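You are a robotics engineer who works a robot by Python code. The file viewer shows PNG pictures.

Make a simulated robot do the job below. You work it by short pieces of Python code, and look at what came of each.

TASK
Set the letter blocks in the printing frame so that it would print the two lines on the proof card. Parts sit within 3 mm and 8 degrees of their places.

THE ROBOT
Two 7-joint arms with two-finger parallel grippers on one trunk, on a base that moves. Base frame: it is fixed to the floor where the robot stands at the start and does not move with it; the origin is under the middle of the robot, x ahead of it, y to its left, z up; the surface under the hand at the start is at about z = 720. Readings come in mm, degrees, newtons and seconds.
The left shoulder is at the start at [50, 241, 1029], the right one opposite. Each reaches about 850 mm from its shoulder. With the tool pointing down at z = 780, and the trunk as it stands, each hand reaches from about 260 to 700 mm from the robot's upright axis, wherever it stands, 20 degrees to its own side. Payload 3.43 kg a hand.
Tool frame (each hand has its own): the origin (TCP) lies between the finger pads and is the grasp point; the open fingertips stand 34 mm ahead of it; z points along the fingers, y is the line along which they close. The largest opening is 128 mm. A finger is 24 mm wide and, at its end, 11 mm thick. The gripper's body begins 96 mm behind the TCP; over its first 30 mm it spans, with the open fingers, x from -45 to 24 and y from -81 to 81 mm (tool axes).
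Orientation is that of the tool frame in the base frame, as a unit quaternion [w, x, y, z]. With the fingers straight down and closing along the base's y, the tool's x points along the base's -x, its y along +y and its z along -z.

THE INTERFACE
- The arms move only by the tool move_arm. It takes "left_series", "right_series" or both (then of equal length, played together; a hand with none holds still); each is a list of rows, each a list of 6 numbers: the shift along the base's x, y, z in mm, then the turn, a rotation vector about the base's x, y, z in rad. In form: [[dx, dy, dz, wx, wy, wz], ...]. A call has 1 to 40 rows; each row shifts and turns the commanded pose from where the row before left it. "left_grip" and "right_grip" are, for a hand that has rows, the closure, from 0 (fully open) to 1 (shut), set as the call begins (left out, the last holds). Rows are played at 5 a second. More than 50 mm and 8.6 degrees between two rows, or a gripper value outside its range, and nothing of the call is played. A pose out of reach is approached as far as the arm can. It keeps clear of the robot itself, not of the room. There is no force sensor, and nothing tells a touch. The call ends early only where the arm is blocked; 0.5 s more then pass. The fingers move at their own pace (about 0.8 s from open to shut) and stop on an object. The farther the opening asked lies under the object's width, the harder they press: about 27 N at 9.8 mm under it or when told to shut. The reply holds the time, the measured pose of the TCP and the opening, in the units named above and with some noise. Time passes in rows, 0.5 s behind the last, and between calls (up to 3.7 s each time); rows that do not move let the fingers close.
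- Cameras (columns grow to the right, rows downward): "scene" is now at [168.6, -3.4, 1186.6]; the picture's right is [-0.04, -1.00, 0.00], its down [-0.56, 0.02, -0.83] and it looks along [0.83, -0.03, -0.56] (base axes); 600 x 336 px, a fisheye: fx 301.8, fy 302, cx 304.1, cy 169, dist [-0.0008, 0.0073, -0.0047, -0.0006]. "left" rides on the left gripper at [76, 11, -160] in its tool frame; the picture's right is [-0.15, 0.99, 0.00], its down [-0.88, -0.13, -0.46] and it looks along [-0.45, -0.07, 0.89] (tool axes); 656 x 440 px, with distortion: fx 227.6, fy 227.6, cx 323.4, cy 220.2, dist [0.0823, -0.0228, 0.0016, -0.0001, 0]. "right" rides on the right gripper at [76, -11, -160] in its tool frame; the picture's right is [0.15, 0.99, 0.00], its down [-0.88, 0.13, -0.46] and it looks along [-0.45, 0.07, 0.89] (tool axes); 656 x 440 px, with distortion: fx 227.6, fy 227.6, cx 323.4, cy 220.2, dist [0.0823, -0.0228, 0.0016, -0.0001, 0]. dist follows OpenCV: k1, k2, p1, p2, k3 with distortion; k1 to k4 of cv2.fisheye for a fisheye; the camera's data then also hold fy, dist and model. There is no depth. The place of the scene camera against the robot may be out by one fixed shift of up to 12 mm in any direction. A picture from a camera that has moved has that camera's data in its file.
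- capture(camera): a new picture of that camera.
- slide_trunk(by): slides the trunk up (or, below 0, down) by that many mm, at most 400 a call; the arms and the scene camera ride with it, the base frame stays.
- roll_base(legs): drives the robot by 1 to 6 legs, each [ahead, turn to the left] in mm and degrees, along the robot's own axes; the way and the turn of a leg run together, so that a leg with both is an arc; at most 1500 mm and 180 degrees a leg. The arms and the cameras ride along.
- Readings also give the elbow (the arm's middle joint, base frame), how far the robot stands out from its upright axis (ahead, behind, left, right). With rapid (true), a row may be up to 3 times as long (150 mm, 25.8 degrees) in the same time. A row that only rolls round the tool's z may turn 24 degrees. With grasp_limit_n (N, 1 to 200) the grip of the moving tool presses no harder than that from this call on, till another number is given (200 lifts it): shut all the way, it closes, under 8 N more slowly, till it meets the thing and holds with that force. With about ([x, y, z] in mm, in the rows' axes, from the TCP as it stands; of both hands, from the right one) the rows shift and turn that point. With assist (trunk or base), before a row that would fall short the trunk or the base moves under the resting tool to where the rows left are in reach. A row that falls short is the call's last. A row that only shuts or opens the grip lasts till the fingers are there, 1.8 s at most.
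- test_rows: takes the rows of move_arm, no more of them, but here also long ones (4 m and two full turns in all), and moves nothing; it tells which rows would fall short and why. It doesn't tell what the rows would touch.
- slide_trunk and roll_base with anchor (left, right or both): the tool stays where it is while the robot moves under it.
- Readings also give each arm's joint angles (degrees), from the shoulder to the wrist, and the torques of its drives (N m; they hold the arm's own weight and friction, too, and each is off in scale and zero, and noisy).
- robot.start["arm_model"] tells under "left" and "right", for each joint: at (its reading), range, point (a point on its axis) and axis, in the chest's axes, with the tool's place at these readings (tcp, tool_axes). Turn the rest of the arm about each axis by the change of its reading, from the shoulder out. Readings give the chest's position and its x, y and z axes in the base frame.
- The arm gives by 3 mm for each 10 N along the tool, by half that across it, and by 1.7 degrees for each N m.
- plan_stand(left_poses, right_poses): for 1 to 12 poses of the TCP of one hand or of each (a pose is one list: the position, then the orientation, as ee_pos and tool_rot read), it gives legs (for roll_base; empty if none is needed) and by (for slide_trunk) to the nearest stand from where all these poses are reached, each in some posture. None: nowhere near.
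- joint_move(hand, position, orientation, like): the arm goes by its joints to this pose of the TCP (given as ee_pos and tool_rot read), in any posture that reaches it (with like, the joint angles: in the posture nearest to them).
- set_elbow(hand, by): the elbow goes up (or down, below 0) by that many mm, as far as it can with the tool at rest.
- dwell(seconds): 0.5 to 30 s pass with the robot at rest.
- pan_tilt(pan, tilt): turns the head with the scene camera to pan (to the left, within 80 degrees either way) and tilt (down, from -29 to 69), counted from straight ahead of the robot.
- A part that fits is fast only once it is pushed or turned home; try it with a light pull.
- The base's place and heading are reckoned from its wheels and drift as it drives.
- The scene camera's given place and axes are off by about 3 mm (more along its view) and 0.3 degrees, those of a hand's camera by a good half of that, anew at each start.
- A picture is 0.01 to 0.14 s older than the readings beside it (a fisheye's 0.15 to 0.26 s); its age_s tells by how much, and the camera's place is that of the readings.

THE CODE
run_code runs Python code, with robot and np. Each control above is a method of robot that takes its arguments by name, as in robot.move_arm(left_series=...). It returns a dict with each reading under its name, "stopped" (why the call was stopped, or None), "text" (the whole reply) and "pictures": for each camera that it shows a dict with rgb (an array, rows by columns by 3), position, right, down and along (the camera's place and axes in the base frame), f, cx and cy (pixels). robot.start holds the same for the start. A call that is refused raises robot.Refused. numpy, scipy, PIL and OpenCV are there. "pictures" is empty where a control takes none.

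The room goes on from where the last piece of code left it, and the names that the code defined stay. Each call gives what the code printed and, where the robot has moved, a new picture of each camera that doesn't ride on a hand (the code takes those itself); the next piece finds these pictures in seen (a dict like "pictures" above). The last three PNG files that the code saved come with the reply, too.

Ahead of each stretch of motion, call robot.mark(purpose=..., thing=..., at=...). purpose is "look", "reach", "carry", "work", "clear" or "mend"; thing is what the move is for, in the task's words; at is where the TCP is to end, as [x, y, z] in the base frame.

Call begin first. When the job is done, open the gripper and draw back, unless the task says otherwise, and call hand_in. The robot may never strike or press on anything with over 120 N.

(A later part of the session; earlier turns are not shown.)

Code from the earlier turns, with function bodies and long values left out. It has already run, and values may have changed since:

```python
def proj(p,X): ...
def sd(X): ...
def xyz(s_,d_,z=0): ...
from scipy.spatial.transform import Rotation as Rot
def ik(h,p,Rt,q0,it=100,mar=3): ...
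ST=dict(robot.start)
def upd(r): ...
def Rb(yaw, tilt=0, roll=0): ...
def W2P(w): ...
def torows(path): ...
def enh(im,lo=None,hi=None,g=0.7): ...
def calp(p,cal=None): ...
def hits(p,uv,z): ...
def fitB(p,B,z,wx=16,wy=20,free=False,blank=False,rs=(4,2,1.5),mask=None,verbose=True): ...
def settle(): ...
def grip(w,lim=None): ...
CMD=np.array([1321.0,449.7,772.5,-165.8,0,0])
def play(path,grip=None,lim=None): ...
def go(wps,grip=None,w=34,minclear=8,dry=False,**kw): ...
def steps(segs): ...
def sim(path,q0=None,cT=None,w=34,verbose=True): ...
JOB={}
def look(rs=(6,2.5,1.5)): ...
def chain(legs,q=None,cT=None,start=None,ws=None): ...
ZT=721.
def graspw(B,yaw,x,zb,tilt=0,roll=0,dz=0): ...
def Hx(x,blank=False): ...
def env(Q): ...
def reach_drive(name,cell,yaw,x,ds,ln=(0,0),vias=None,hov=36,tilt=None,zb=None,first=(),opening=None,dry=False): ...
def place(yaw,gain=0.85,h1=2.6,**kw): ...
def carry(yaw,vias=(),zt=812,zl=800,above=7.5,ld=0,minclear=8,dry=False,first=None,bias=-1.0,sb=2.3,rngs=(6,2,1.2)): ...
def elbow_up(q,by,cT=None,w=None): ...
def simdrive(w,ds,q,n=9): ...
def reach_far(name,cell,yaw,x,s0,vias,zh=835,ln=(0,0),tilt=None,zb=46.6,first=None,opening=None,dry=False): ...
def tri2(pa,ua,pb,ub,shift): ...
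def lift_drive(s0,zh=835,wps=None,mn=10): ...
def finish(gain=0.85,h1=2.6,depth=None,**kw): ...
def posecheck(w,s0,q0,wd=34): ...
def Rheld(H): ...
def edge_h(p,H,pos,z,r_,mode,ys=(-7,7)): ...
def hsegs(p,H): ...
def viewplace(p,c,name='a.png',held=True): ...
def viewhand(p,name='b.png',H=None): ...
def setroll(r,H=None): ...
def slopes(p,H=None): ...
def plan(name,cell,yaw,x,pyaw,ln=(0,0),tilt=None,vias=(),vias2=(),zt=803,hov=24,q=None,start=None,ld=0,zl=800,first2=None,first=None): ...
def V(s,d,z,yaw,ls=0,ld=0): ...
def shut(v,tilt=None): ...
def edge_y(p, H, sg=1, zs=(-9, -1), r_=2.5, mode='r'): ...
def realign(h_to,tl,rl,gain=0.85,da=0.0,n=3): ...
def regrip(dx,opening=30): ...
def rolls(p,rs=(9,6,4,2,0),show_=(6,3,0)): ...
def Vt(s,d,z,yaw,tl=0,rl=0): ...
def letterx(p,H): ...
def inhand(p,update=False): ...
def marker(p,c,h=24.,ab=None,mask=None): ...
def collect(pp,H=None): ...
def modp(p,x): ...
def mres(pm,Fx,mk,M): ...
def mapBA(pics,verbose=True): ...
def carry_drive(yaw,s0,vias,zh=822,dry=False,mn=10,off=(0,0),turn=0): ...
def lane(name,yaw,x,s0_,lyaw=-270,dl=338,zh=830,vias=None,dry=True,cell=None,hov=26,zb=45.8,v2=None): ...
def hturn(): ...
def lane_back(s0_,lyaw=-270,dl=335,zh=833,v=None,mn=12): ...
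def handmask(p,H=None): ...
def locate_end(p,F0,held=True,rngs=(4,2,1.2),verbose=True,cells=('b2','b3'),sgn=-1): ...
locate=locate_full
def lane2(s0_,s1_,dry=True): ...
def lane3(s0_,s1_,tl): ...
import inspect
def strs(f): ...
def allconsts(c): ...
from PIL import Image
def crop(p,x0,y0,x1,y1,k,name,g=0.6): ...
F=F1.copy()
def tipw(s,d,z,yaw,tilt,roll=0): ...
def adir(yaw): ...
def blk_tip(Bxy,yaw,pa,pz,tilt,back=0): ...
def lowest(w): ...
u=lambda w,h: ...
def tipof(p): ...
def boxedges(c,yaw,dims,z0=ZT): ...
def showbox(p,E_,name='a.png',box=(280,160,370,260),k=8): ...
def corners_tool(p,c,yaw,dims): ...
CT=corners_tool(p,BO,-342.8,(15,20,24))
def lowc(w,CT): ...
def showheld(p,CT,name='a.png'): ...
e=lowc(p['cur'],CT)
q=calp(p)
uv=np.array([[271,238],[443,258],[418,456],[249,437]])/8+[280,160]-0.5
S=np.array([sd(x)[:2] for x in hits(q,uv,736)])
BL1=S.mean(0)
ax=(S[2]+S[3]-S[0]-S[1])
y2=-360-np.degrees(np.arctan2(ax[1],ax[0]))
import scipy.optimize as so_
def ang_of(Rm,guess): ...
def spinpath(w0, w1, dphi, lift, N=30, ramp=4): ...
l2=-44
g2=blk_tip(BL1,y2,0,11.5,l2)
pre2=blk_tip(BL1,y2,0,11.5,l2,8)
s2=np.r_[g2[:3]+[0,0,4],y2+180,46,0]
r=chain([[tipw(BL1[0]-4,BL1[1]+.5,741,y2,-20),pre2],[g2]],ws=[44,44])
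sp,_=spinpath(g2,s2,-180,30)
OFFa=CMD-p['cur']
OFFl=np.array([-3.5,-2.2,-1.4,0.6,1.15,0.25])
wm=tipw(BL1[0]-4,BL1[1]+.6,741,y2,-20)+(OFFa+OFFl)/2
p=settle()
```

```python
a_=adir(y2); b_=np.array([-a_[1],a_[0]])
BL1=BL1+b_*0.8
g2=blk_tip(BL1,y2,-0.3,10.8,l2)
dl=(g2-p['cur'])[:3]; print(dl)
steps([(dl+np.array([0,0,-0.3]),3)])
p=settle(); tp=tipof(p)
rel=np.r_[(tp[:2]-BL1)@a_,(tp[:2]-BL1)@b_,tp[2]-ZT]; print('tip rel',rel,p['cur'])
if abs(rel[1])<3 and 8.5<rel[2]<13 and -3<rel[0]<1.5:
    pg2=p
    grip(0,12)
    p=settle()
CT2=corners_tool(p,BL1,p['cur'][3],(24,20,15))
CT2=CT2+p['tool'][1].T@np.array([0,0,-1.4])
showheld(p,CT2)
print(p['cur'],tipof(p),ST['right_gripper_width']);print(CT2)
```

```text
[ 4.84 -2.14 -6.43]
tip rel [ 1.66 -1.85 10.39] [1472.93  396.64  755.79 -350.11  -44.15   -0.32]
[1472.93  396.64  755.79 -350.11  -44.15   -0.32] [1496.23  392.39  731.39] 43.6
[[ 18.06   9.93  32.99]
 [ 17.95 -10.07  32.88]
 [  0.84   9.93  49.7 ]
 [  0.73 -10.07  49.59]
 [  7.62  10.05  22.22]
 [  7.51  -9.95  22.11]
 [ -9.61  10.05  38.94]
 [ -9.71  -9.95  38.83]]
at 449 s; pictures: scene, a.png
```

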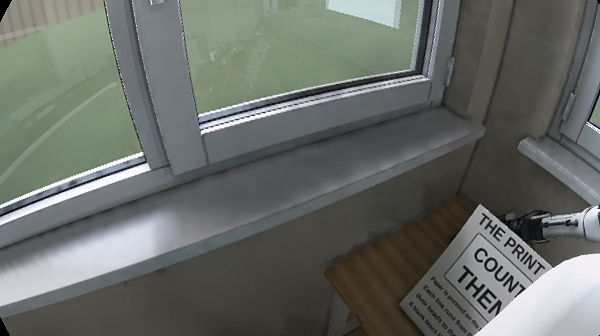

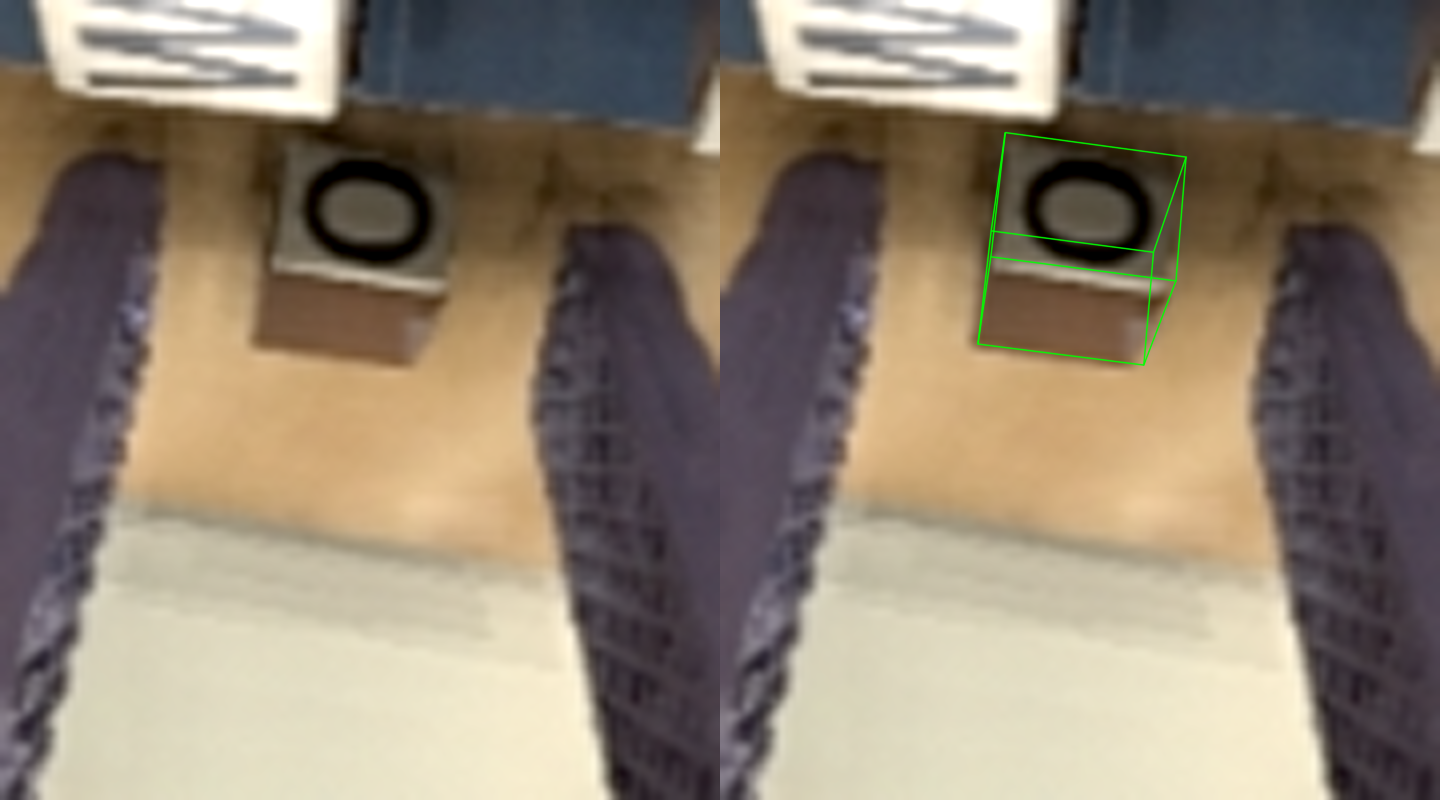

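```python
pg2=p
grip(0,12)
p=settle()
print(p['cur'],tipof(p),ST['right_gripper_width'])
# block in the tool frame from the picture before closing, with the table as a soft constraint
q=calp(pg2); t,Rt=pg2['tool']
obs=np.array([[290,140],[458,165],[274,265],[447,288],[251,345],[413,367]])/8+[280,160]-0.5
CT0=corners_tool(pg2,BL1,pg2['cur'][3],(24,20,15))
ids=[1,0,5,4,7,6]
X0=CT0@Rt.T+t
if proj(q,X0[[0]])[0,0]<proj(q,X0[[1]])[0,0]: ids=[0,1,4,5,6,7]
A3=xyz(*(BL1+a_),0)-xyz(*BL1,0); B3=xyz(*(BL1+b_),0)-xyz(*BL1,0)
def res(x):
    X=X0+A3*x[0]+B3*x[1]+[0,0,x[2]]
    return np.r_[((proj(q,X[ids])-obs)/0.4).ravel(),x[0]/1.8,(x[2]+0.5)/1.0]
x=so_.least_squares(res,np.zeros(3)).x; print(x,res(x).round(1))
CT2=(X0+A3*x[0]+[0,0,x[2]]-t)@Rt; CT2[:,1]-=CT2[:,1].mean(); ZTAB=ZT+x[2]; print(CT2,ZTAB)
showheld(p,CT2)
```

```text
grip t 450.7 w 19.7 None
[1472.89  396.51  755.8  -350.12  -44.15   -0.33] [1496.19  392.25  731.41] 19.7
[ 2.25  0.26 -1.71] [-2.6 -0.   0.8 -0.3 -2.1 -0.7  1.1 -0.4  1.2  1.1  1.9  0.8  1.3 -1.2]
[[ 16.66   9.94  34.78]
 [ 16.55 -10.06  34.67]
 [ -0.56   9.94  51.5 ]
 [ -0.67 -10.06  51.39]
 [  6.22  10.06  24.02]
 [  6.11  -9.94  23.91]
 [-11.01  10.06  40.73]
 [-11.11  -9.94  40.62]] 719.2873369567953
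at 451 s; pictures: scene, a.png
```

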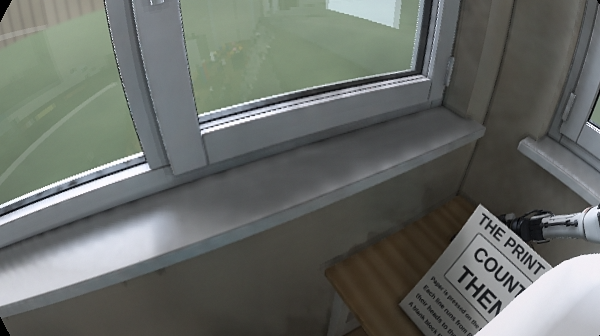

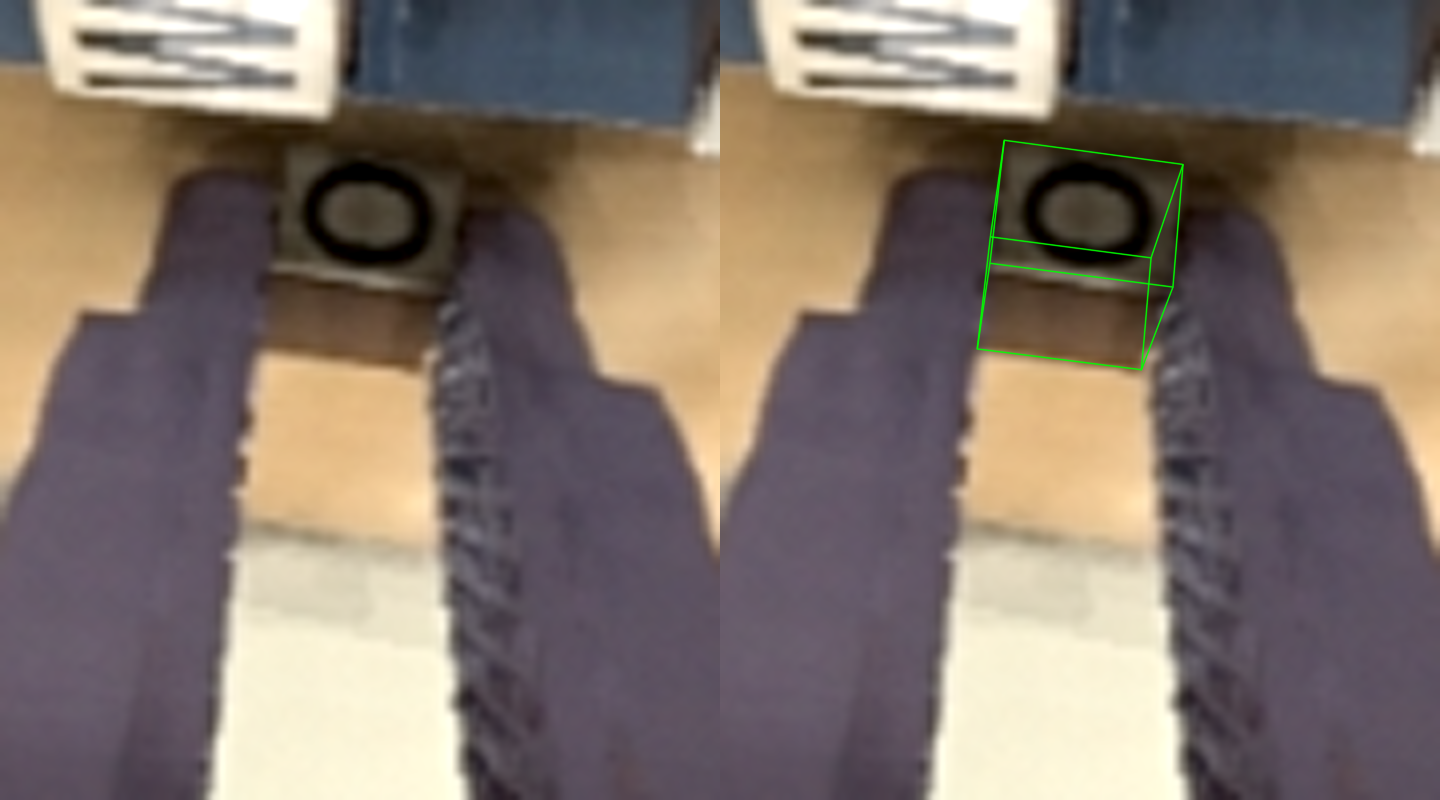

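```python
c0=p['cur'].copy()
dR=Rb(*c0[3:]).T@Rb(*CMD[3:])      # cmd = true @ dR
OFFp=(CMD-c0)[:3]; print(OFFp,np.degrees(Rot.from_matrix(dR).as_rotvec()))
def tocmd(path,offp):
    out=[]
    for w in path:
        out.append(np.r_[w[:3]+offp,ang_of(Rb(*w[3:])@dR,w[3:])])
    return np.array(out)
def footc(w,CT_):
    p_,Rm=W2P(w); X=CT_@Rm.T+p_; S_=np.array([sd(x)[:3] for x in X]); i=np.argsort(S_[:,2])[:4]; return S_[i].mean(0),S_[i,2].round(1),i
s2=np.r_[c0[:3],c0[3]+180,90+c0[4],0]
f_=footc(s2,CT2); s2[:3]+=np.array([1490,396,ZTAB+5])-f_[0]; print(s2,footc(s2,CT2))
sp,c_=spinpath(c0,s2,-180,30); spc=tocmd(sp,OFFp); spc[0]=CMD
print(c_,spc[1],spc[-1])
print([round(float(lowc(w,CT2)[2]-ZTAB),1) for w in sp])
qq,worst,ok,lm=sim(sp,w=20)
tr=robot.test_rows(right_series=torows(spc)); print(tr['text'][:60])
assert ok and worst[0]>20 and tr['text'].startswith('every row is in reach')
robot.mark(purpose="mend", thing="letter block O, stood face up again", at=xyz(*s2[:3]).tolist())
play(spc)
p=settle(); print(p['cur'],CMD,footc(p['cur'],CT2),ST['right_gripper_width'],ST['right_joint angles'])
showheld(p,CT2)
Image.fromarray(enh(p['rgb'])).resize((1312,880),Image.BICUBIC).save('b.png')
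```

```text
[-5.54 -2.25 -1.22] [ 0.33  1.3  -0.27]
[1461.45  400.97  760.56 -170.12   45.85    0.  ] (array([1490.  ,  396.  ,  724.29]), array([724.3, 724.3, 724.3, 724.3]), array([2, 3, 6, 7]))
1.727562979767462 [1467.35  394.26  763.85 -349.75  -42.85    0.25] [1455.9   398.72  759.34 -169.73   47.15    0.05]
[-0.0, 9.3, 17.4, 23.6, 27.5, 28.5, 28.2, 28.1, 28.0, 28.1, 28.3, 28.7, 29.2, 29.8, 29.6, 29.2, 29.0, 28.9, 28.9, 29.0, 29.2, 29.6, 30.0, 30.6, 31.3, 31.1, 29.0, 25.1, 19.6, 12.8, 5.0]
 sim rows 30 ok True clear (36.8, 'card', 'fore', 30) end (36.8, 'card', 'fore') limit (20.5, 1, 24) q [ -31.   68.   -5.   52.  -15.   40. -106.] elb [1149.  254. 1121.]
every row is in reach
[1459.2   402.46  760.6  -170.27   45.82    0.31] [1455.9   398.72  759.34 -169.73   47.15    0.05] (array([1487.7 ,  397.31,  724.31]), array([724.3, 724.3, 724.3, 724.4]), array([2, 6, 3, 7])) 19.9 [-31.2, 67.9, -4.5, 51.6, -16.0, 40.9, -105.1]
at 457 s; pictures: scene, a.png, b.png
```

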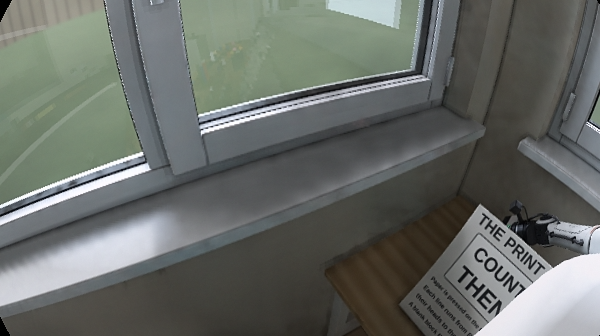

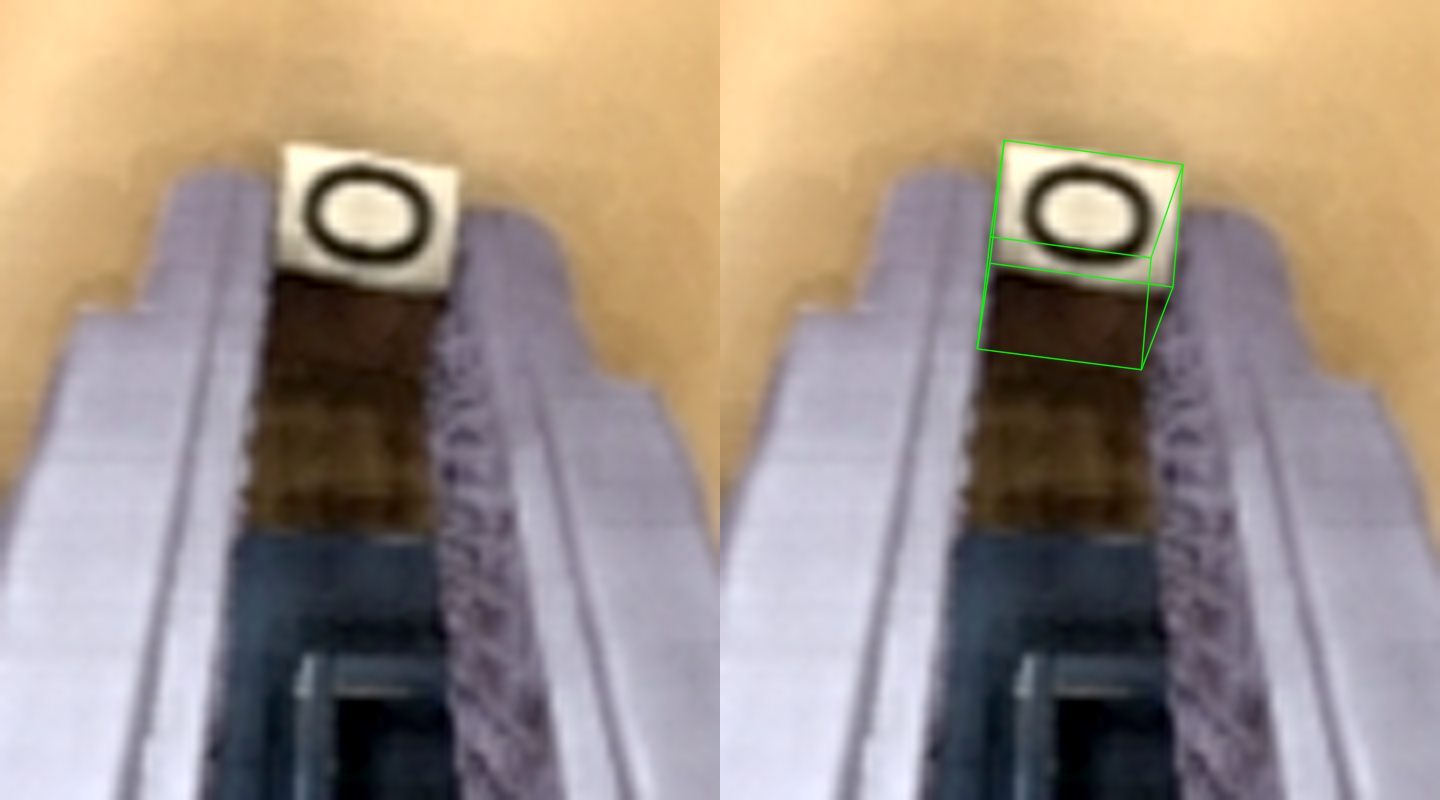

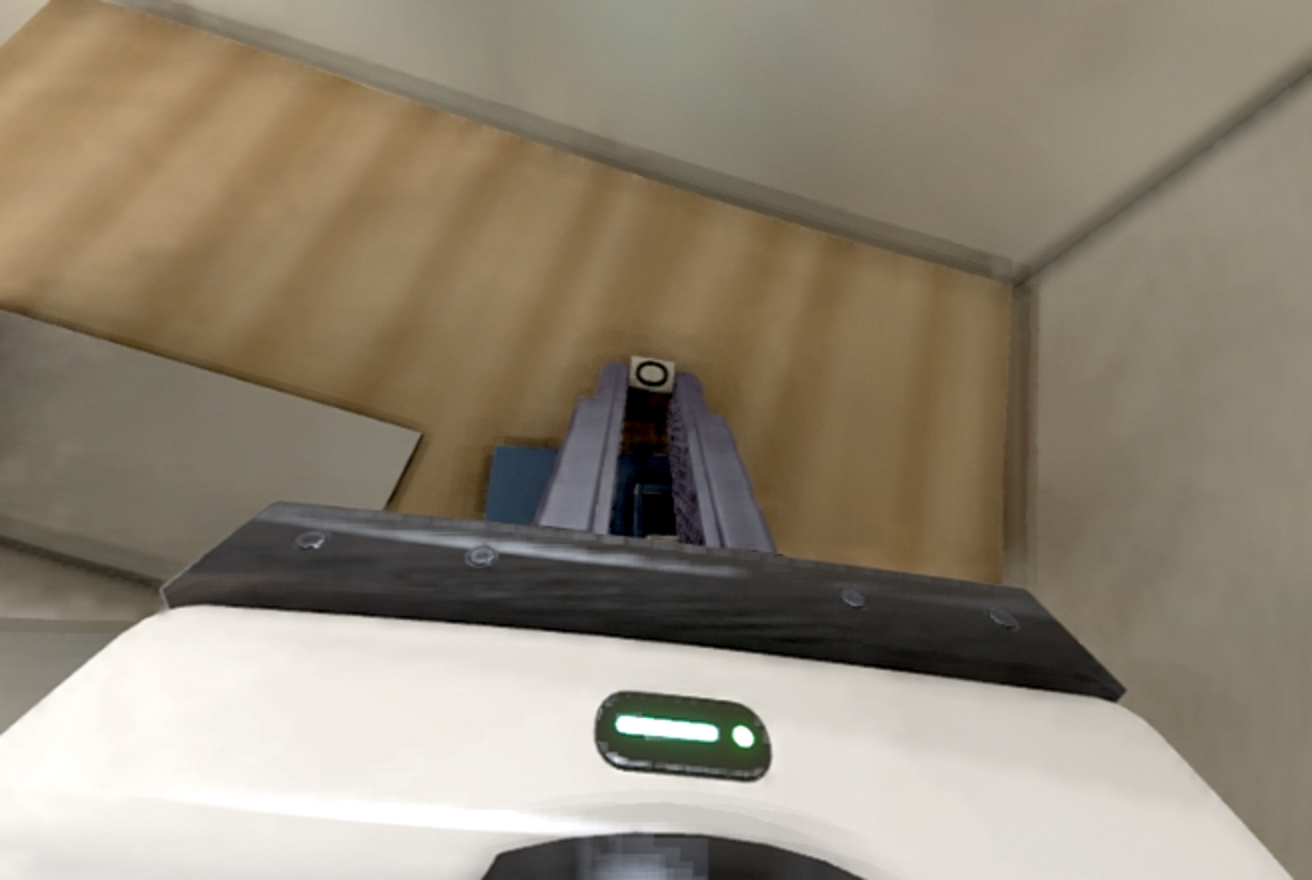

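```python
steps([(np.array([0,0,-5.2]),3)])
p=settle(); fc=footc(p['cur'],CT2); print(p['cur'],fc,ST['right_joint torques'])
showheld(p,CT2,'b.png')
if fc[0][2]<720.6:
    grip(36)
    p=settle()
    B3_=fitB(p,(fc[0][0],fc[0][1],p['cur'][3]),ZTAB+24,15,20,blank=False,rs=(4,2,1.2))
    showbox(p,boxedges(B3_[:2],B3_[2],(15,20,24),z0=ZTAB))
```

```text
[1460.54  403.5   754.26 -170.29   45.88    0.3 ] (array([1489.08,  398.36,  718.01]), array([718., 718., 718., 718.]), array([6, 2, 7, 3])) [1.61, 9.49, 4.35, -1.22, 0.35, 0.16, -0.08]
grip t 458.7 w 35.6 None
block [1487.56  398.33 -171.79   15.01   19.66] n 20 res 0.22
at 459 s; pictures: scene, b.png, a.png
```

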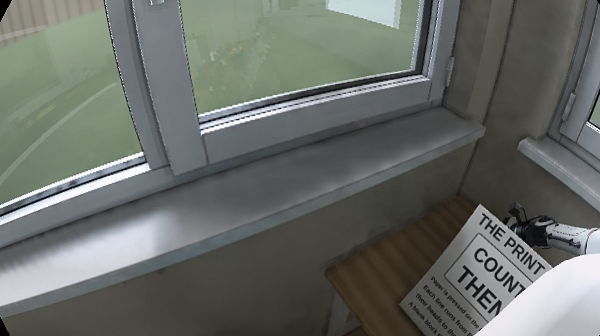

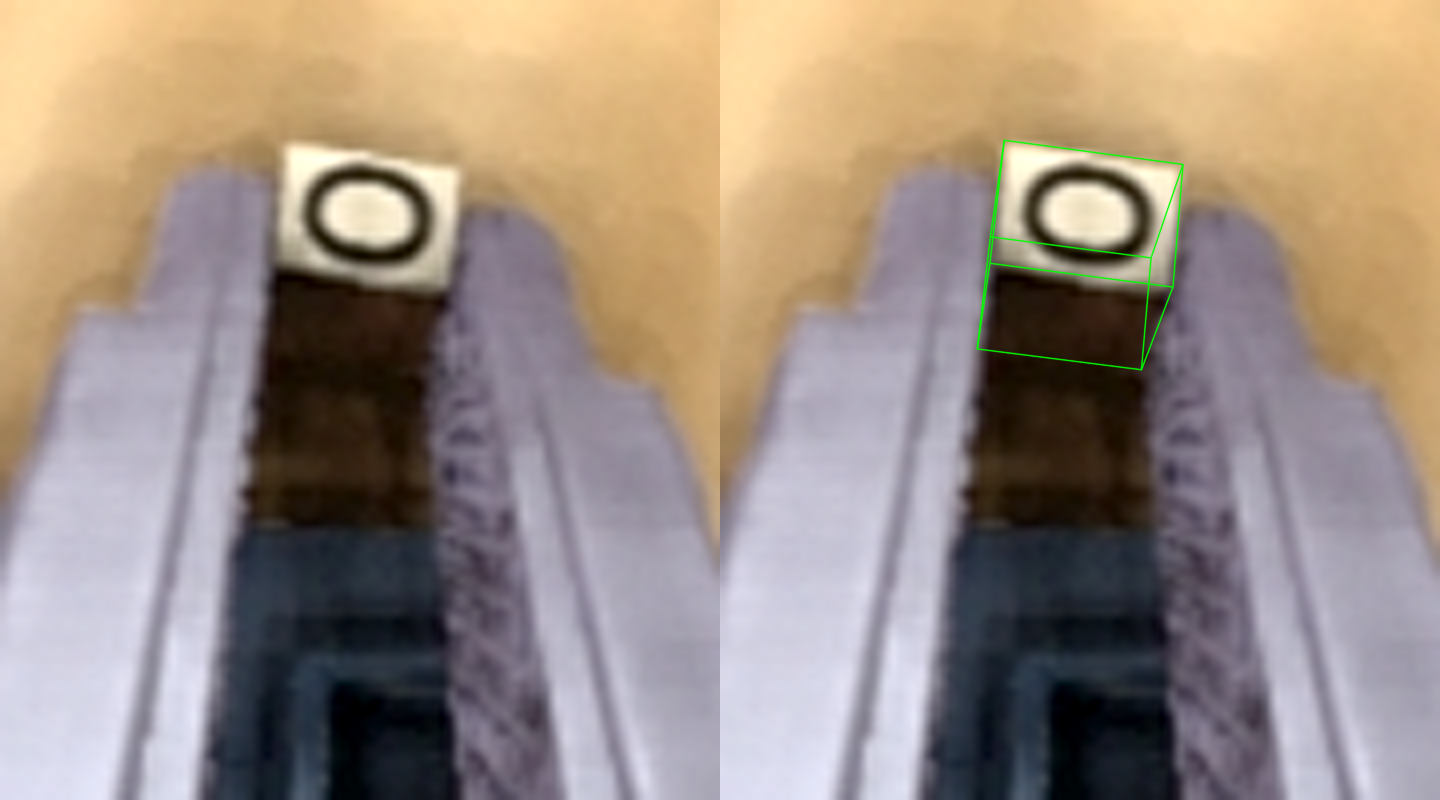

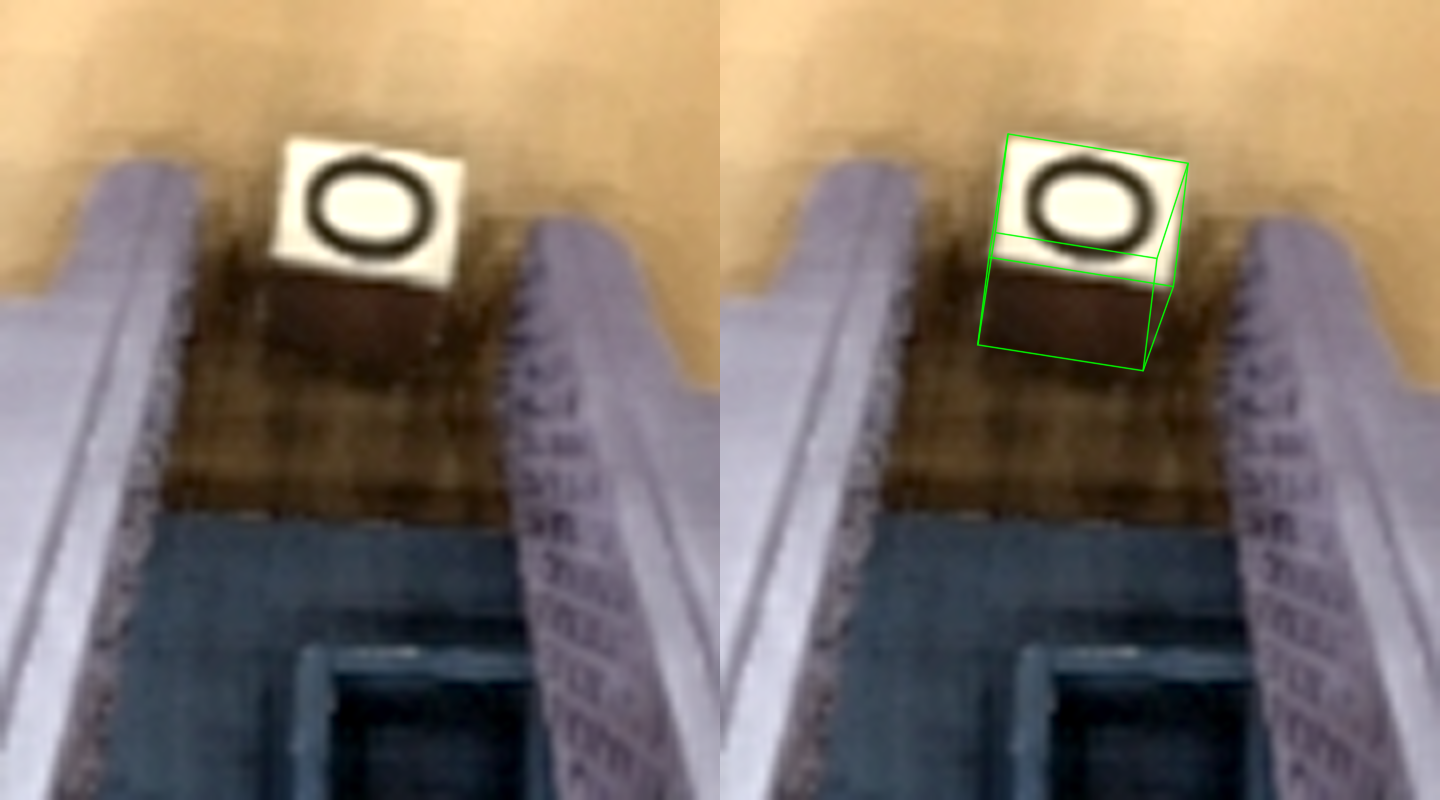

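```python
c0=p['cur'].copy(); OFFp=(CMD-c0)[:3]; dR=Rb(*c0[3:]).T@Rb(*CMD[3:]); print(OFFp,np.degrees(Rot.from_matrix(dR).as_rotvec()))
BU=np.array([1488.2,398.3,-171.2])
hov=graspw(BU,-351.2,4.5,45,0,0,dz=27); print(hov)
tip0=tipof(p); p1_,R1_=W2P(hov); tip1=sd(p1_+34*R1_[:,2])[:3]
R0_=Rb(*c0[3:]); Rend=R0_@Rot.from_rotvec([0,0,np.pi]).as_matrix(); corr=Rot.from_matrix(R1_@Rend.T).as_rotvec()
N=31
v=np.minimum(1,np.minimum(np.arange(N)-1.6,N-np.arange(N)-.5)/3.5).clip(0); f=np.r_[0,np.cumsum(v)/v.sum()]
path=[];g=c0[3:]
for i,x in enumerate(f):
    Rm=Rot.from_rotvec(corr*x).as_matrix()@R0_@Rot.from_rotvec([0,0,np.pi*x]).as_matrix(); g=ang_of(Rm,g)
    tp=tip0+(tip1-tip0)*x
    rise=np.sin(min(1,i/5)*np.pi/2)
    tp[2]=tip0[2]+(779-tip0[2])*rise+(tip1[2]-779)*x**2
    path.append(tipw(*tp,*g))
path=np.array(path); print(path[-1])
def fingerlow(w,op=36):
    p_,Rm=W2P(w); T_=np.array([[sx*12,sy*(op/2+11),34.] for sx in(-1,1) for sy in(-1,1)])@Rm.T+p_; return round(float(T_[:,2].min()),0)
print([(fingerlow(w),round(180*x)) for w,x in zip(path,f)])
spc=tocmd(path,OFFp); spc+=np.outer(f,np.r_[np.array([-5.3,-2.6,-0.3])-OFFp,0,0,0]); spc[0]=CMD
print(max(np.degrees(np.linalg.norm(r_[3:])) for r_ in np.array(torows(spc))))
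qq,worst,ok,lm=sim(path,w=36)
tr=robot.test_rows(right_series=torows(spc)); print(tr['text'][:60])
```

```text
[-3.67 -4.47  0.68] [ 0.07  1.17 -0.35]
[1492.65  397.61  793.   -351.2     0.      0.  ]
[1492.65  397.61  793.   -351.2     0.     -0.  ]
[(721.0, 0), (736.0, 0), (750.0, 0), (761.0, 1), (767.0, 4), (768.0, 8), (766.0, 15), (764.0, 22), (763.0, 29), (762.0, 37), (761.0, 44), (761.0, 51), (761.0, 58), (761.0, 65), (761.0, 72), (762.0, 79), (762.0, 86), (762.0, 93), (762.0, 100), (762.0, 107), (762.0, 114), (762.0, 121), (762.0, 128), (762.0, 136), (762.0, 143), (762.0, 150), (762.0, 157), (761.0, 164), (760.0, 171), (760.0, 176), (759.0, 179), (759.0, 180)]
7.3373697456617695
 sim rows 31 ok False clear (22.7, 'sill', 'hand', 19) end (45.1, 'sill', 'wrist') limit (0.0, 1, 8) q [-66. 112.   2.  64. -40.  37. 138.] elb [1306.  253. 1259.]
every row is in reach
at 459 s; pictures: scene
```

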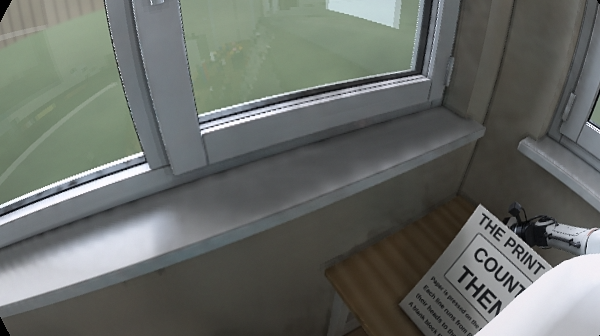

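```python
def mkpath(e1,N=32,zh=779,ds=0):
    v=np.minimum(1,np.minimum(np.arange(N)-2.6,N-np.arange(N)-.5)/3.5).clip(0); f=np.r_[0,np.cumsum(v)/v.sum()]
    path=[];g=c0[3:]
    for i,x in enumerate(f):
        early=np.sin(min(1,i/6)*np.pi/2)**2
        ft=e1*early+(1-e1)*x**1.5
        Rm=Rot.from_rotvec(corr*ft).as_matrix()@R0_@Rot.from_rotvec([0,0,np.pi*x]).as_matrix(); g=ang_of(Rm,g)
        tp=tip0+(tip1-tip0)*x
        rise=np.sin(min(1,i/5)*np.pi/2)
        tp[2]=tip0[2]+(zh-tip0[2])*rise+(tip1[2]-zh)*x**2
        path.append(tipw(*tp,*g))
    return np.array(path),f
for e1 in (0.2,0.35,0.5,0.6):
    path,f=mkpath(e1,zh=772)
    print(e1,round(max(np.degrees(np.linalg.norm(r_[3:])) for r_ in np.array(torows(path))),1),[fingerlow(w) for w in path[::2]])
    sim(path,w=36)
```

```text
0.2 7.4 [721.0, 746.0, 762.0, 762.0, 759.0, 757.0, 755.0, 755.0, 756.0, 757.0, 757.0, 757.0, 758.0, 759.0, 760.0, 759.0, 759.0]
 sim rows 32 ok False clear (25.2, 'sill', 'hand', 19) end (45.1, 'sill', 'wrist') limit (0.0, 1, 8) q [-66. 112.   2.  64. -40.  37. 138.] elb [1306.  253. 1259.]
0.35 7.3 [721.0, 746.0, 763.0, 764.0, 761.0, 759.0, 758.0, 758.0, 758.0, 759.0, 759.0, 759.0, 759.0, 760.0, 760.0, 759.0, 759.0]
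 sim rows 32 ok False clear (25.1, 'sill', 'hand', 20) end (45.1, 'sill', 'wrist') limit (0.0, 1, 5) q [-66. 112.   2.  64. -40.  37. 139.] elb [1306.  253. 1259.]
0.5 7.2 [721.0, 747.0, 764.0, 766.0, 763.0, 762.0, 761.0, 761.0, 761.0, 761.0, 761.0, 761.0, 761.0, 761.0, 760.0, 759.0, 759.0]
 sim rows 32 ok False clear (25.8, 'sill', 'hand', 20) end (45.1, 'sill', 'wrist') limit (0.0, 1, 4) q [-66. 112.   2.  64. -40.  37. 139.] elb [1306.  253. 1259.]
0.6 7.2 [721.0, 747.0, 765.0, 767.0, 765.0, 764.0, 763.0, 763.0, 763.0, 763.0, 762.0, 762.0, 761.0, 761.0, 760.0, 759.0, 759.0]
 sim rows 32 ok False clear (26.8, 'sill', 'hand', 20) end (45.2, 'sill', 'wrist') limit (0.0, 1, 4) q [-66. 112.   2.  64. -40.  37. 139.] elb [1306.  253. 1259.]
at 459 s; pictures: none, as the robot has not moved
```

```python
def prof(N,i0,i1,ramp=3):
    i=np.arange(N)+.5; v=np.minimum(1,np.minimum(i-i0,i1-i)/ramp).clip(0); return np.r_[0,np.cumsum(v)/v.sum()]
def mkpath2(t0,N=36,s1=30,zh=779):
    f=prof(N,2.5,s1); ft=prof(N,t0,N)
    path=[];g=c0[3:]
    for i,(x,y) in enumerate(zip(f,ft)):
        Rm=Rot.from_rotvec(corr*y).as_matrix()@R0_@Rot.from_rotvec([0,0,np.pi*x]).as_matrix(); g=ang_of(Rm,g)
        tp=tip0+(tip1-tip0)*y
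        rise=np.sin(min(1,i/5)*np.pi/2)
        tp[2]=tip0[2]+(zh-tip0[2])*rise+(tip1[2]-zh)*y
        path.append(tipw(*tp,*g))
    return np.array(path),ft
for t0,N,s1_ in ((14,32,30),(20,33,30),(24,36,30),(27,38,30)):
    path,f=mkpath2(t0,N,s1_,zh=776)
    print(t0,round(max(np.degrees(np.linalg.norm(r_[3:])) for r_ in np.array(torows(path))),1),[fingerlow(w) for w in path[::2]])
    sim(path,w=36)
```

```text
14 8.0 [721.0, 748.0, 764.0, 762.0, 758.0, 755.0, 754.0, 754.0, 755.0, 754.0, 754.0, 756.0, 758.0, 759.0, 760.0, 759.0, 759.0]
 sim rows 32 ok False clear (29.9, 'card', 'fore', 0) end (45.2, 'sill', 'wrist') limit (0.0, 1, 22) q [-66. 112.   2.  64. -41.  37. 139.] elb [1305.  253. 1258.]
20 8.8 [721.0, 748.0, 764.0, 762.0, 758.0, 755.0, 754.0, 754.0, 755.0, 754.0, 754.0, 755.0, 757.0, 760.0, 761.0, 760.0, 759.0]
 sim rows 33 ok False clear (29.9, 'card', 'fore', 0) end (45.2, 'sill', 'wrist') limit (0.0, 1, 27) q [-66. 112.   2.  64. -40.  37. 139.] elb [1306.  253. 1259.]
24 8.6 [721.0, 748.0, 764.0, 762.0, 758.0, 755.0, 754.0, 754.0, 755.0, 754.0, 754.0, 755.0, 757.0, 761.0, 764.0, 763.0, 761.0, 760.0, 759.0]
 sim rows 36 ok False clear (29.9, 'card', 'fore', 0) end (45.2, 'sill', 'wrist') limit (0.0, 1, 31) q [-66. 112.   2.  64. -41.  37. 139.] elb [1305.  253. 1258.]
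27 7.3 [721.0, 748.0, 764.0, 762.0, 758.0, 755.0, 754.0, 754.0, 755.0, 754.0, 754.0, 755.0, 757.0, 761.0, 766.0, 765.0, 763.0, 761.0, 760.0, 759.0]
 sim rows 38 ok False clear (29.9, 'card', 'fore', 0) end (45.2, 'sill', 'wrist') limit (0.0, 1, 34) q [-66. 112.   2.  64. -40.  37. 139.] elb [1306.  253. 1259.]
at 459 s; pictures: none, as the robot has not moved
```

```python
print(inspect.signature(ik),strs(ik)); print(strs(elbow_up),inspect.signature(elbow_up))
path,f=mkpath2(24,36,30,zh=776)
q_=np.array(ST['right_joint angles'],float)
for i in range(0,36,3):
    q_,w_,ok_,lm_=sim(path[i:i+4],q0=q_,w=36,verbose=False)
    print(i+3,q_.round(0),w_[:3],ok_)
```

```text
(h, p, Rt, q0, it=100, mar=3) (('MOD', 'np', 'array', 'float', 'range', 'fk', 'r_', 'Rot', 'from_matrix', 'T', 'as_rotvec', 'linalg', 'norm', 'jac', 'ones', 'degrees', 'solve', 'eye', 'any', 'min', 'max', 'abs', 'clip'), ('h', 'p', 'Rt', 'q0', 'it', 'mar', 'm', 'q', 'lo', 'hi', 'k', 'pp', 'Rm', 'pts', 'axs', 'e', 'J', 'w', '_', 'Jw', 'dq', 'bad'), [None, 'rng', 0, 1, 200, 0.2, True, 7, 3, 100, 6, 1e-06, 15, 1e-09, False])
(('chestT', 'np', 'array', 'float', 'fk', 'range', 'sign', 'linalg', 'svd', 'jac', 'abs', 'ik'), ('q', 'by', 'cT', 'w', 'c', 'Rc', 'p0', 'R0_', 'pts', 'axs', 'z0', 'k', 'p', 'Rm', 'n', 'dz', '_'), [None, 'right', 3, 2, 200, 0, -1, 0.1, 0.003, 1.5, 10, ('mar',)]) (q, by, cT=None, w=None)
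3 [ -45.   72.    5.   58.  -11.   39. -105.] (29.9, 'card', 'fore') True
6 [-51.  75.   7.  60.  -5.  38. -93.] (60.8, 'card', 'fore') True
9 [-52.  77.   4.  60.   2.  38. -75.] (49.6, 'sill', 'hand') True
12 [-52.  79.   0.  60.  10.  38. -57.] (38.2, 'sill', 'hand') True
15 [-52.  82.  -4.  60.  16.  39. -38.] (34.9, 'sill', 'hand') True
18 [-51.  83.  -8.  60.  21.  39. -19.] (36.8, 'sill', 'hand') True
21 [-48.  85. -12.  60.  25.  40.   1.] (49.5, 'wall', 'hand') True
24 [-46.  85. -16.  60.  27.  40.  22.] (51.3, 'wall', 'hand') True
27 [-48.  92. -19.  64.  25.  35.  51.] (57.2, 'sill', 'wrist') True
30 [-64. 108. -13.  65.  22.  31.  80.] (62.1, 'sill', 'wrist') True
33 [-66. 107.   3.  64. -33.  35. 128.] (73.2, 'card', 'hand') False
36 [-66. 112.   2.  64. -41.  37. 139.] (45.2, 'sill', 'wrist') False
at 459 s; pictures: none, as the robot has not moved
```

```python
q0_=np.array(ST['right_joint angles'],float)
for by in (20,35,50):
    qe=elbow_up(q0_,by,w=c0)
    qe=qe[0] if isinstance(qe,tuple) else qe
    print('by',by,np.round(qe))
    for nm,(path,f) in (('late',mkpath2(20,34,30,zh=776)),('mid',mkpath2(6,31,29,zh=776)),('early',mkpath(0.3,zh=772))):
        print(nm,end=''); sim(path,q0=qe,w=36)
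```

```text
by 20 [ -23.   73.  -25.   49.    4.   41. -115.]
late sim rows 34 ok False clear (34.9, 'sill', 'hand', 14) end (45.2, 'sill', 'wrist') limit (0.0, 1, 29) q [-66. 112.   2.  64. -41.  37. 139.] elb [1305.  253. 1258.]
mid sim rows 31 ok False clear (26.3, 'sill', 'hand', 16) end (45.2, 'sill', 'wrist') limit (0.0, 1, 19) q [-66. 112.   2.  64. -40.  37. 139.] elb [1306.  253. 1259.]
early sim rows 32 ok False clear (25.0, 'sill', 'hand', 20) end (45.2, 'sill', 'wrist') limit (0.0, 1, 17) q [-66. 112.   2.  64. -41.  37. 139.] elb [1306.  253. 1259.]
by 35 [ -10.   77.  -51.   49.   23.   42. -124.]
late sim rows 34 ok True clear (34.9, 'sill', 'hand', 14) end (47.1, 'sill', 'wrist') limit (26.9, 7, 34) q [ 24.  72. -39.  53. -95.  69. 145.] elb [1250.  257. 1137.]
mid sim rows 31 ok True clear (26.3, 'sill', 'hand', 16) end (47.1, 'sill', 'wrist') limit (26.9, 7, 31) q [ 24.  72. -39.  53. -95.  69. 145.] elb [1250.  256. 1137.]
early sim rows 32 ok True clear (25.0, 'sill', 'hand', 20) end (47.1, 'sill', 'wrist') limit (26.9, 7, 32) q [ 24.  72. -39.  53. -95.  69. 145.] elb [1250.  257. 1137.]
by 50 [  38.   78. -120.   49.   53.   49. -135.]
late sim rows 34 ok True clear (34.9, 'sill', 'hand', 14) end (46.5, 'sill', 'wrist') limit (26.9, 3, 20) q [  67.   76. -106.   53.  -69.   57.  143.] elb [1277.  261. 1188.]
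mid sim rows 31 ok True clear (26.3, 'sill', 'hand', 16) end (46.5, 'sill', 'wrist') limit (27.4, 3, 0) q [  67.   76. -105.   53.  -69.   57.  143.] elb [1277.  261. 1187.]
early sim rows 32 ok True clear (25.0, 'sill', 'hand', 20) end (46.5, 'sill', 'wrist') limit (27.4, 3, 1) q [  68.   76. -108.   53.  -68.   56.  143.] elb [1278.  261. 1189.]
at 459 s; pictures: none, as the robot has not moved
```

```python
for lift,back in ((12,0),(28,0),(45,0),(28,20),(20,25)):
    wl=c0.copy(); wl[2]+=lift; wl[:2]-=a_*back
    ql,w_,ok_,_=sim(np.linspace(c0,wl,5),w=36,verbose=False)
    for by in (30,45):
        qe=elbow_up(ql,by,w=wl); qe=qe[0] if isinstance(qe,tuple) else qe
        print(lift,back,w_[:3],np.round(ql),by,np.round(qe))
```

```text
12 0 (29.9, 'card', 'fore') [ -33.   69.   -3.   52.  -15.   41. -105.] 30 [ -21.   78.  -35.   52.   17.   41. -121.]
12 0 (29.9, 'card', 'fore') [ -33.   69.   -3.   52.  -15.   41. -105.] 45 [  14.   82.  -85.   52.   39.   44. -130.]
28 0 (29.9, 'card', 'fore') [ -40.   71.    2.   56.  -13.   39. -105.] 30 [ -32.   81.  -25.   56.   18.   40. -121.]
28 0 (29.9, 'card', 'fore') [ -40.   71.    2.   56.  -13.   39. -105.] 45 [  16.   85.  -87.   56.   39.   44. -131.]
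45 0 (29.9, 'card', 'fore') [ -49.   73.    9.   60.  -10.   38. -105.] 30 [ -49.   83.   -9.   60.   20.   39. -121.]
45 0 (29.9, 'card', 'fore') [ -49.   73.    9.   60.  -10.   38. -105.] 45 [  31.   88. -102.   60.   40.   43. -131.]
28 20 (29.9, 'card', 'fore') [ -45.   70.    6.   57.  -11.   41. -107.] 30 [ -42.   80.  -17.   57.   20.   42. -123.]
28 20 (29.9, 'card', 'fore') [ -45.   70.    6.   57.  -11.   41. -107.] 45 [   8.   86.  -82.   57.   42.   46. -133.]
20 25 (29.9, 'card', 'fore') [ -43.   69.    4.   55.  -12.   42. -108.] 30 [ -37.   79.  -23.   55.   20.   43. -124.]
20 25 (29.9, 'card', 'fore') [ -43.   69.    4.   55.  -12.   42. -108.] 45 [   9.   84.  -83.   55.   43.   47. -134.]
at 459 s; pictures: none, as the robot has not moved
```

```python
robot.mark(purpose="mend", thing="letter block O, to be gripped upright again", at=xyz(*hov[:3]).tolist())
play(np.array([CMD+np.r_[0,0,h,0,0,0] for h in (0,5,11,15)]),grip=50)
r=robot.set_elbow(hand='right',by=42); upd(r); print(r['stopped'],r['text'][:400])
p=settle(); print(p['cur'],CMD,ST['right_joint angles'])
showbox(p,boxedges(BU[:2],BU[2],(15,20,24),z0=ZTAB))
```

```text
None t: 461.4
left_ee_pos: [1002.6, 955.9, 838.0]
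left_tool_rot: [-0.001, -0.477, 0.879, 0.001]
left_gripper_width: 128.0
left_joint angles: [61.9, 105.2, -106.9, 134.5, 60.9, -54.7, 67.7]
left_joint torques: [-0.03, 4.09, 3.44, 2.58, 0.16, -0.01, 0.12]
left_elbow: [763.9, 977.7, 1256.3]
right_ee_pos: [1611.1, 35.7, 771.0]
right_tool_rot: [-0.124, 0.876, 0.283, 0.371]
right_gripper_width: 50.6
right_jo
[1458.58  404.11  769.6  -170.19   46.01    0.32] [1455.9   398.72  769.14 -169.73   47.15    0.05] [-15.7, 80.1, -45.2, 53.1, 24.3, 41.6, -123.8]
at 461 s; pictures: scene, a.png
```

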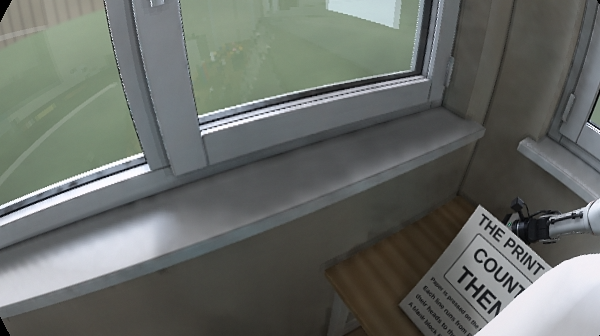

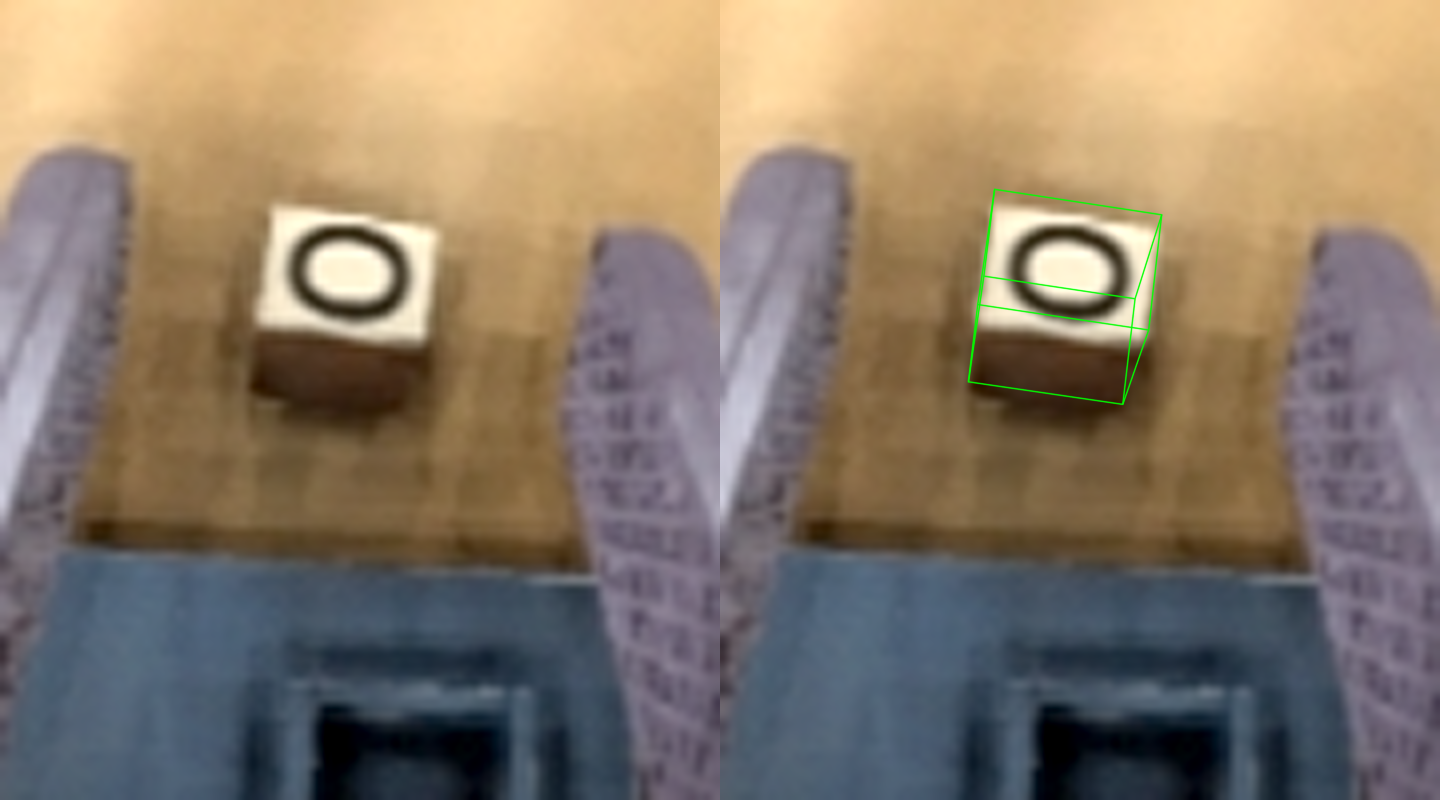

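```python
c0=p['cur'].copy(); OFFp=(CMD-c0)[:3]; dR=Rb(*c0[3:]).T@Rb(*CMD[3:])
BU=np.array([1487.2,398.5,-171.2]); hov=graspw(BU,-351.2,4.5,45,0,0,dz=25)
tip0=tipof(p); p1_,R1_=W2P(hov); tip1=sd(p1_+34*R1_[:,2])[:3]
R0_=Rb(*c0[3:]); Rend=R0_@Rot.from_rotvec([0,0,np.pi]).as_matrix(); corr=Rot.from_matrix(R1_@Rend.T).as_rotvec()
def mkpath2(t0,N=36,s1=30,zh=779,s0=1.5):
    f=prof(N,s0,s1); ft=prof(N,t0,N)
    path=[];g=c0[3:]
    for i,(x,y) in enumerate(zip(f,ft)):
        Rm=Rot.from_rotvec(corr*y).as_matrix()@R0_@Rot.from_rotvec([0,0,np.pi*x]).as_matrix(); g=ang_of(Rm,g)
        tp=tip0+(tip1-tip0)*y
        rise=np.sin(min(1,i/4)*np.pi/2)
        tp[2]=tip0[2]+(zh-tip0[2])*rise+(tip1[2]-zh)*y
        path.append(tipw(*tp,*g))
    return np.array(path),ft
for t0,N,s1_ in ((5,30,28),(12,30,28),(18,32,29),(23,35,28)):
    path,f=mkpath2(t0,N,s1_,zh=776)
    print(t0,round(max(np.degrees(np.linalg.norm(r_[3:])) for r_ in np.array(torows(path))),1),[fingerlow(w) for w in path[::2]])
    sim(path,w=36)
path,f=mkpath2(18,32,29,zh=776)
q_=np.array(ST['right_joint angles'],float)
for i in range(0,32,4):
    q_,w_,ok_,lm_=sim(path[i:i+5],q0=q_,w=36,verbose=False)
    print(i+4,q_.round(0),w_[:3],ok_)
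```

```text
5 8.0 [737.0, 758.0, 765.0, 760.0, 756.0, 754.0, 753.0, 754.0, 754.0, 754.0, 755.0, 756.0, 758.0, 758.0, 757.0, 757.0]
 sim rows 30 ok True clear (26.3, 'sill', 'hand', 15) end (47.9, 'sill', 'wrist') limit (27.4, 7, 29) q [ 25.  72. -40.  52. -95.  69. 145.] elb [1252.  255. 1138.]
12 8.3 [737.0, 758.0, 765.0, 760.0, 756.0, 754.0, 753.0, 754.0, 754.0, 754.0, 755.0, 756.0, 758.0, 758.0, 757.0, 757.0]
 sim rows 30 ok True clear (34.1, 'sill', 'hand', 13) end (47.9, 'sill', 'wrist') limit (27.4, 7, 29) q [ 25.  72. -41.  52. -95.  68. 145.] elb [1252.  255. 1139.]
18 8.5 [737.0, 758.0, 765.0, 760.0, 757.0, 754.0, 753.0, 754.0, 754.0, 753.0, 754.0, 756.0, 758.0, 759.0, 759.0, 758.0, 757.0]
 sim rows 32 ok True clear (34.3, 'sill', 'hand', 13) end (47.9, 'sill', 'wrist') limit (27.4, 7, 32) q [ 25.  72. -41.  52. -94.  68. 145.] elb [1252.  255. 1139.]
23 8.1 [737.0, 758.0, 765.0, 760.0, 756.0, 754.0, 753.0, 754.0, 754.0, 753.0, 755.0, 757.0, 761.0, 764.0, 763.0, 761.0, 759.0, 757.0]
 sim rows 35 ok True clear (34.3, 'sill', 'hand', 13) end (47.9, 'sill', 'wrist') limit (27.4, 7, 35) q [ 25.  72. -42.  52. -94.  68. 145.] elb [1252.  255. 1139.]
4 [ -21.   87.  -45.   59.   34.   42. -120.] (56.2, 'sill', 'wrist') True
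8 [-20.  87. -47.  59.  34.  42. -91.] (48.7, 'sill', 'hand') True
12 [-19.  87. -48.  59.  34.  42. -62.] (37.4, 'sill', 'hand') True
16 [-18.  87. -49.  59.  34.  42. -33.] (34.3, 'sill', 'hand') True
20 [-16.  89. -50.  61.  30.  39.   1.] (48.7, 'wall', 'hand') True
24 [-11.  90. -42.  65. -20.  31.  75.] (51.8, 'wall', 'hand') True
28 [  9.  81. -38.  60. -76.  52. 138.] (69.2, 'sill', 'wrist') True
32 [ 25.  72. -41.  52. -94.  68. 145.] (47.9, 'sill', 'wrist') True
at 461 s; pictures: none, as the robot has not moved
```

```python
path,f=mkpath2(12,30,28,zh=779)
spc=tocmd(path,OFFp); spc[0]=CMD
mx=max(np.degrees(np.linalg.norm(r_[3:])) for r_ in np.array(torows(spc))); print(mx,[fingerlow(w) for w in path[::2]])
qq,worst,ok,lm=sim(path,w=36)
tr=robot.test_rows(right_series=torows(spc)); print(tr['text'][:60])
assert ok and worst[0]>20 and mx<8.6 and tr['text'].startswith('every row is in reach')
play(spc,grip=35)
JOB.update(name='Oa',cell='b11',B=BU.copy(),yaw=-351.2,x=4.5,zb=45,tilt=(1.2,0),ln=(0,0))
look()
p=JOB['p']; print(p['cur'],CMD,ST['right_joint angles'])
Fk=F.copy()
F1=locate(p,Fk,False,rngs=(6,2.5,1.5)); print(F1)
Image.fromarray(enh(p['rgb'])).resize((1312,880),Image.BICUBIC).save('b.png')
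```

```text
8.31717144186227 [737.0, 761.0, 768.0, 763.0, 759.0, 757.0, 756.0, 757.0, 756.0, 756.0, 756.0, 758.0, 759.0, 759.0, 758.0, 757.0]
 sim rows 30 ok True clear (31.8, 'sill', 'hand', 13) end (47.9, 'sill', 'wrist') limit (27.5, 7, 30) q [ 23.  71. -38.  52. -96.  69. 145.] elb [1251.  254. 1135.]
every row is in reach
block [1487.12  399.43 -170.39   15.     19.66] n 20 res 0.18
 block vs hand [ 6.1  -0.85] yaw 1.2 cmd-read [-4.06 -5.27 -0.61  0.67]
[1493.03  397.69  791.14 -351.55   -0.2     0.12] [1488.97  392.42  790.54 -350.88    1.14    0.06] [21.6, 71.1, -35.4, 52.7, -96.8, 69.5, 145.3]
frame [1323.9   424.96   14.22] dz,tilts [-0.46 -0.08 -0.05] n [14 14] marks 5 res 0.08
[1323.9   424.96   14.22]
at 468 s; pictures: scene, a.png, b.png
```

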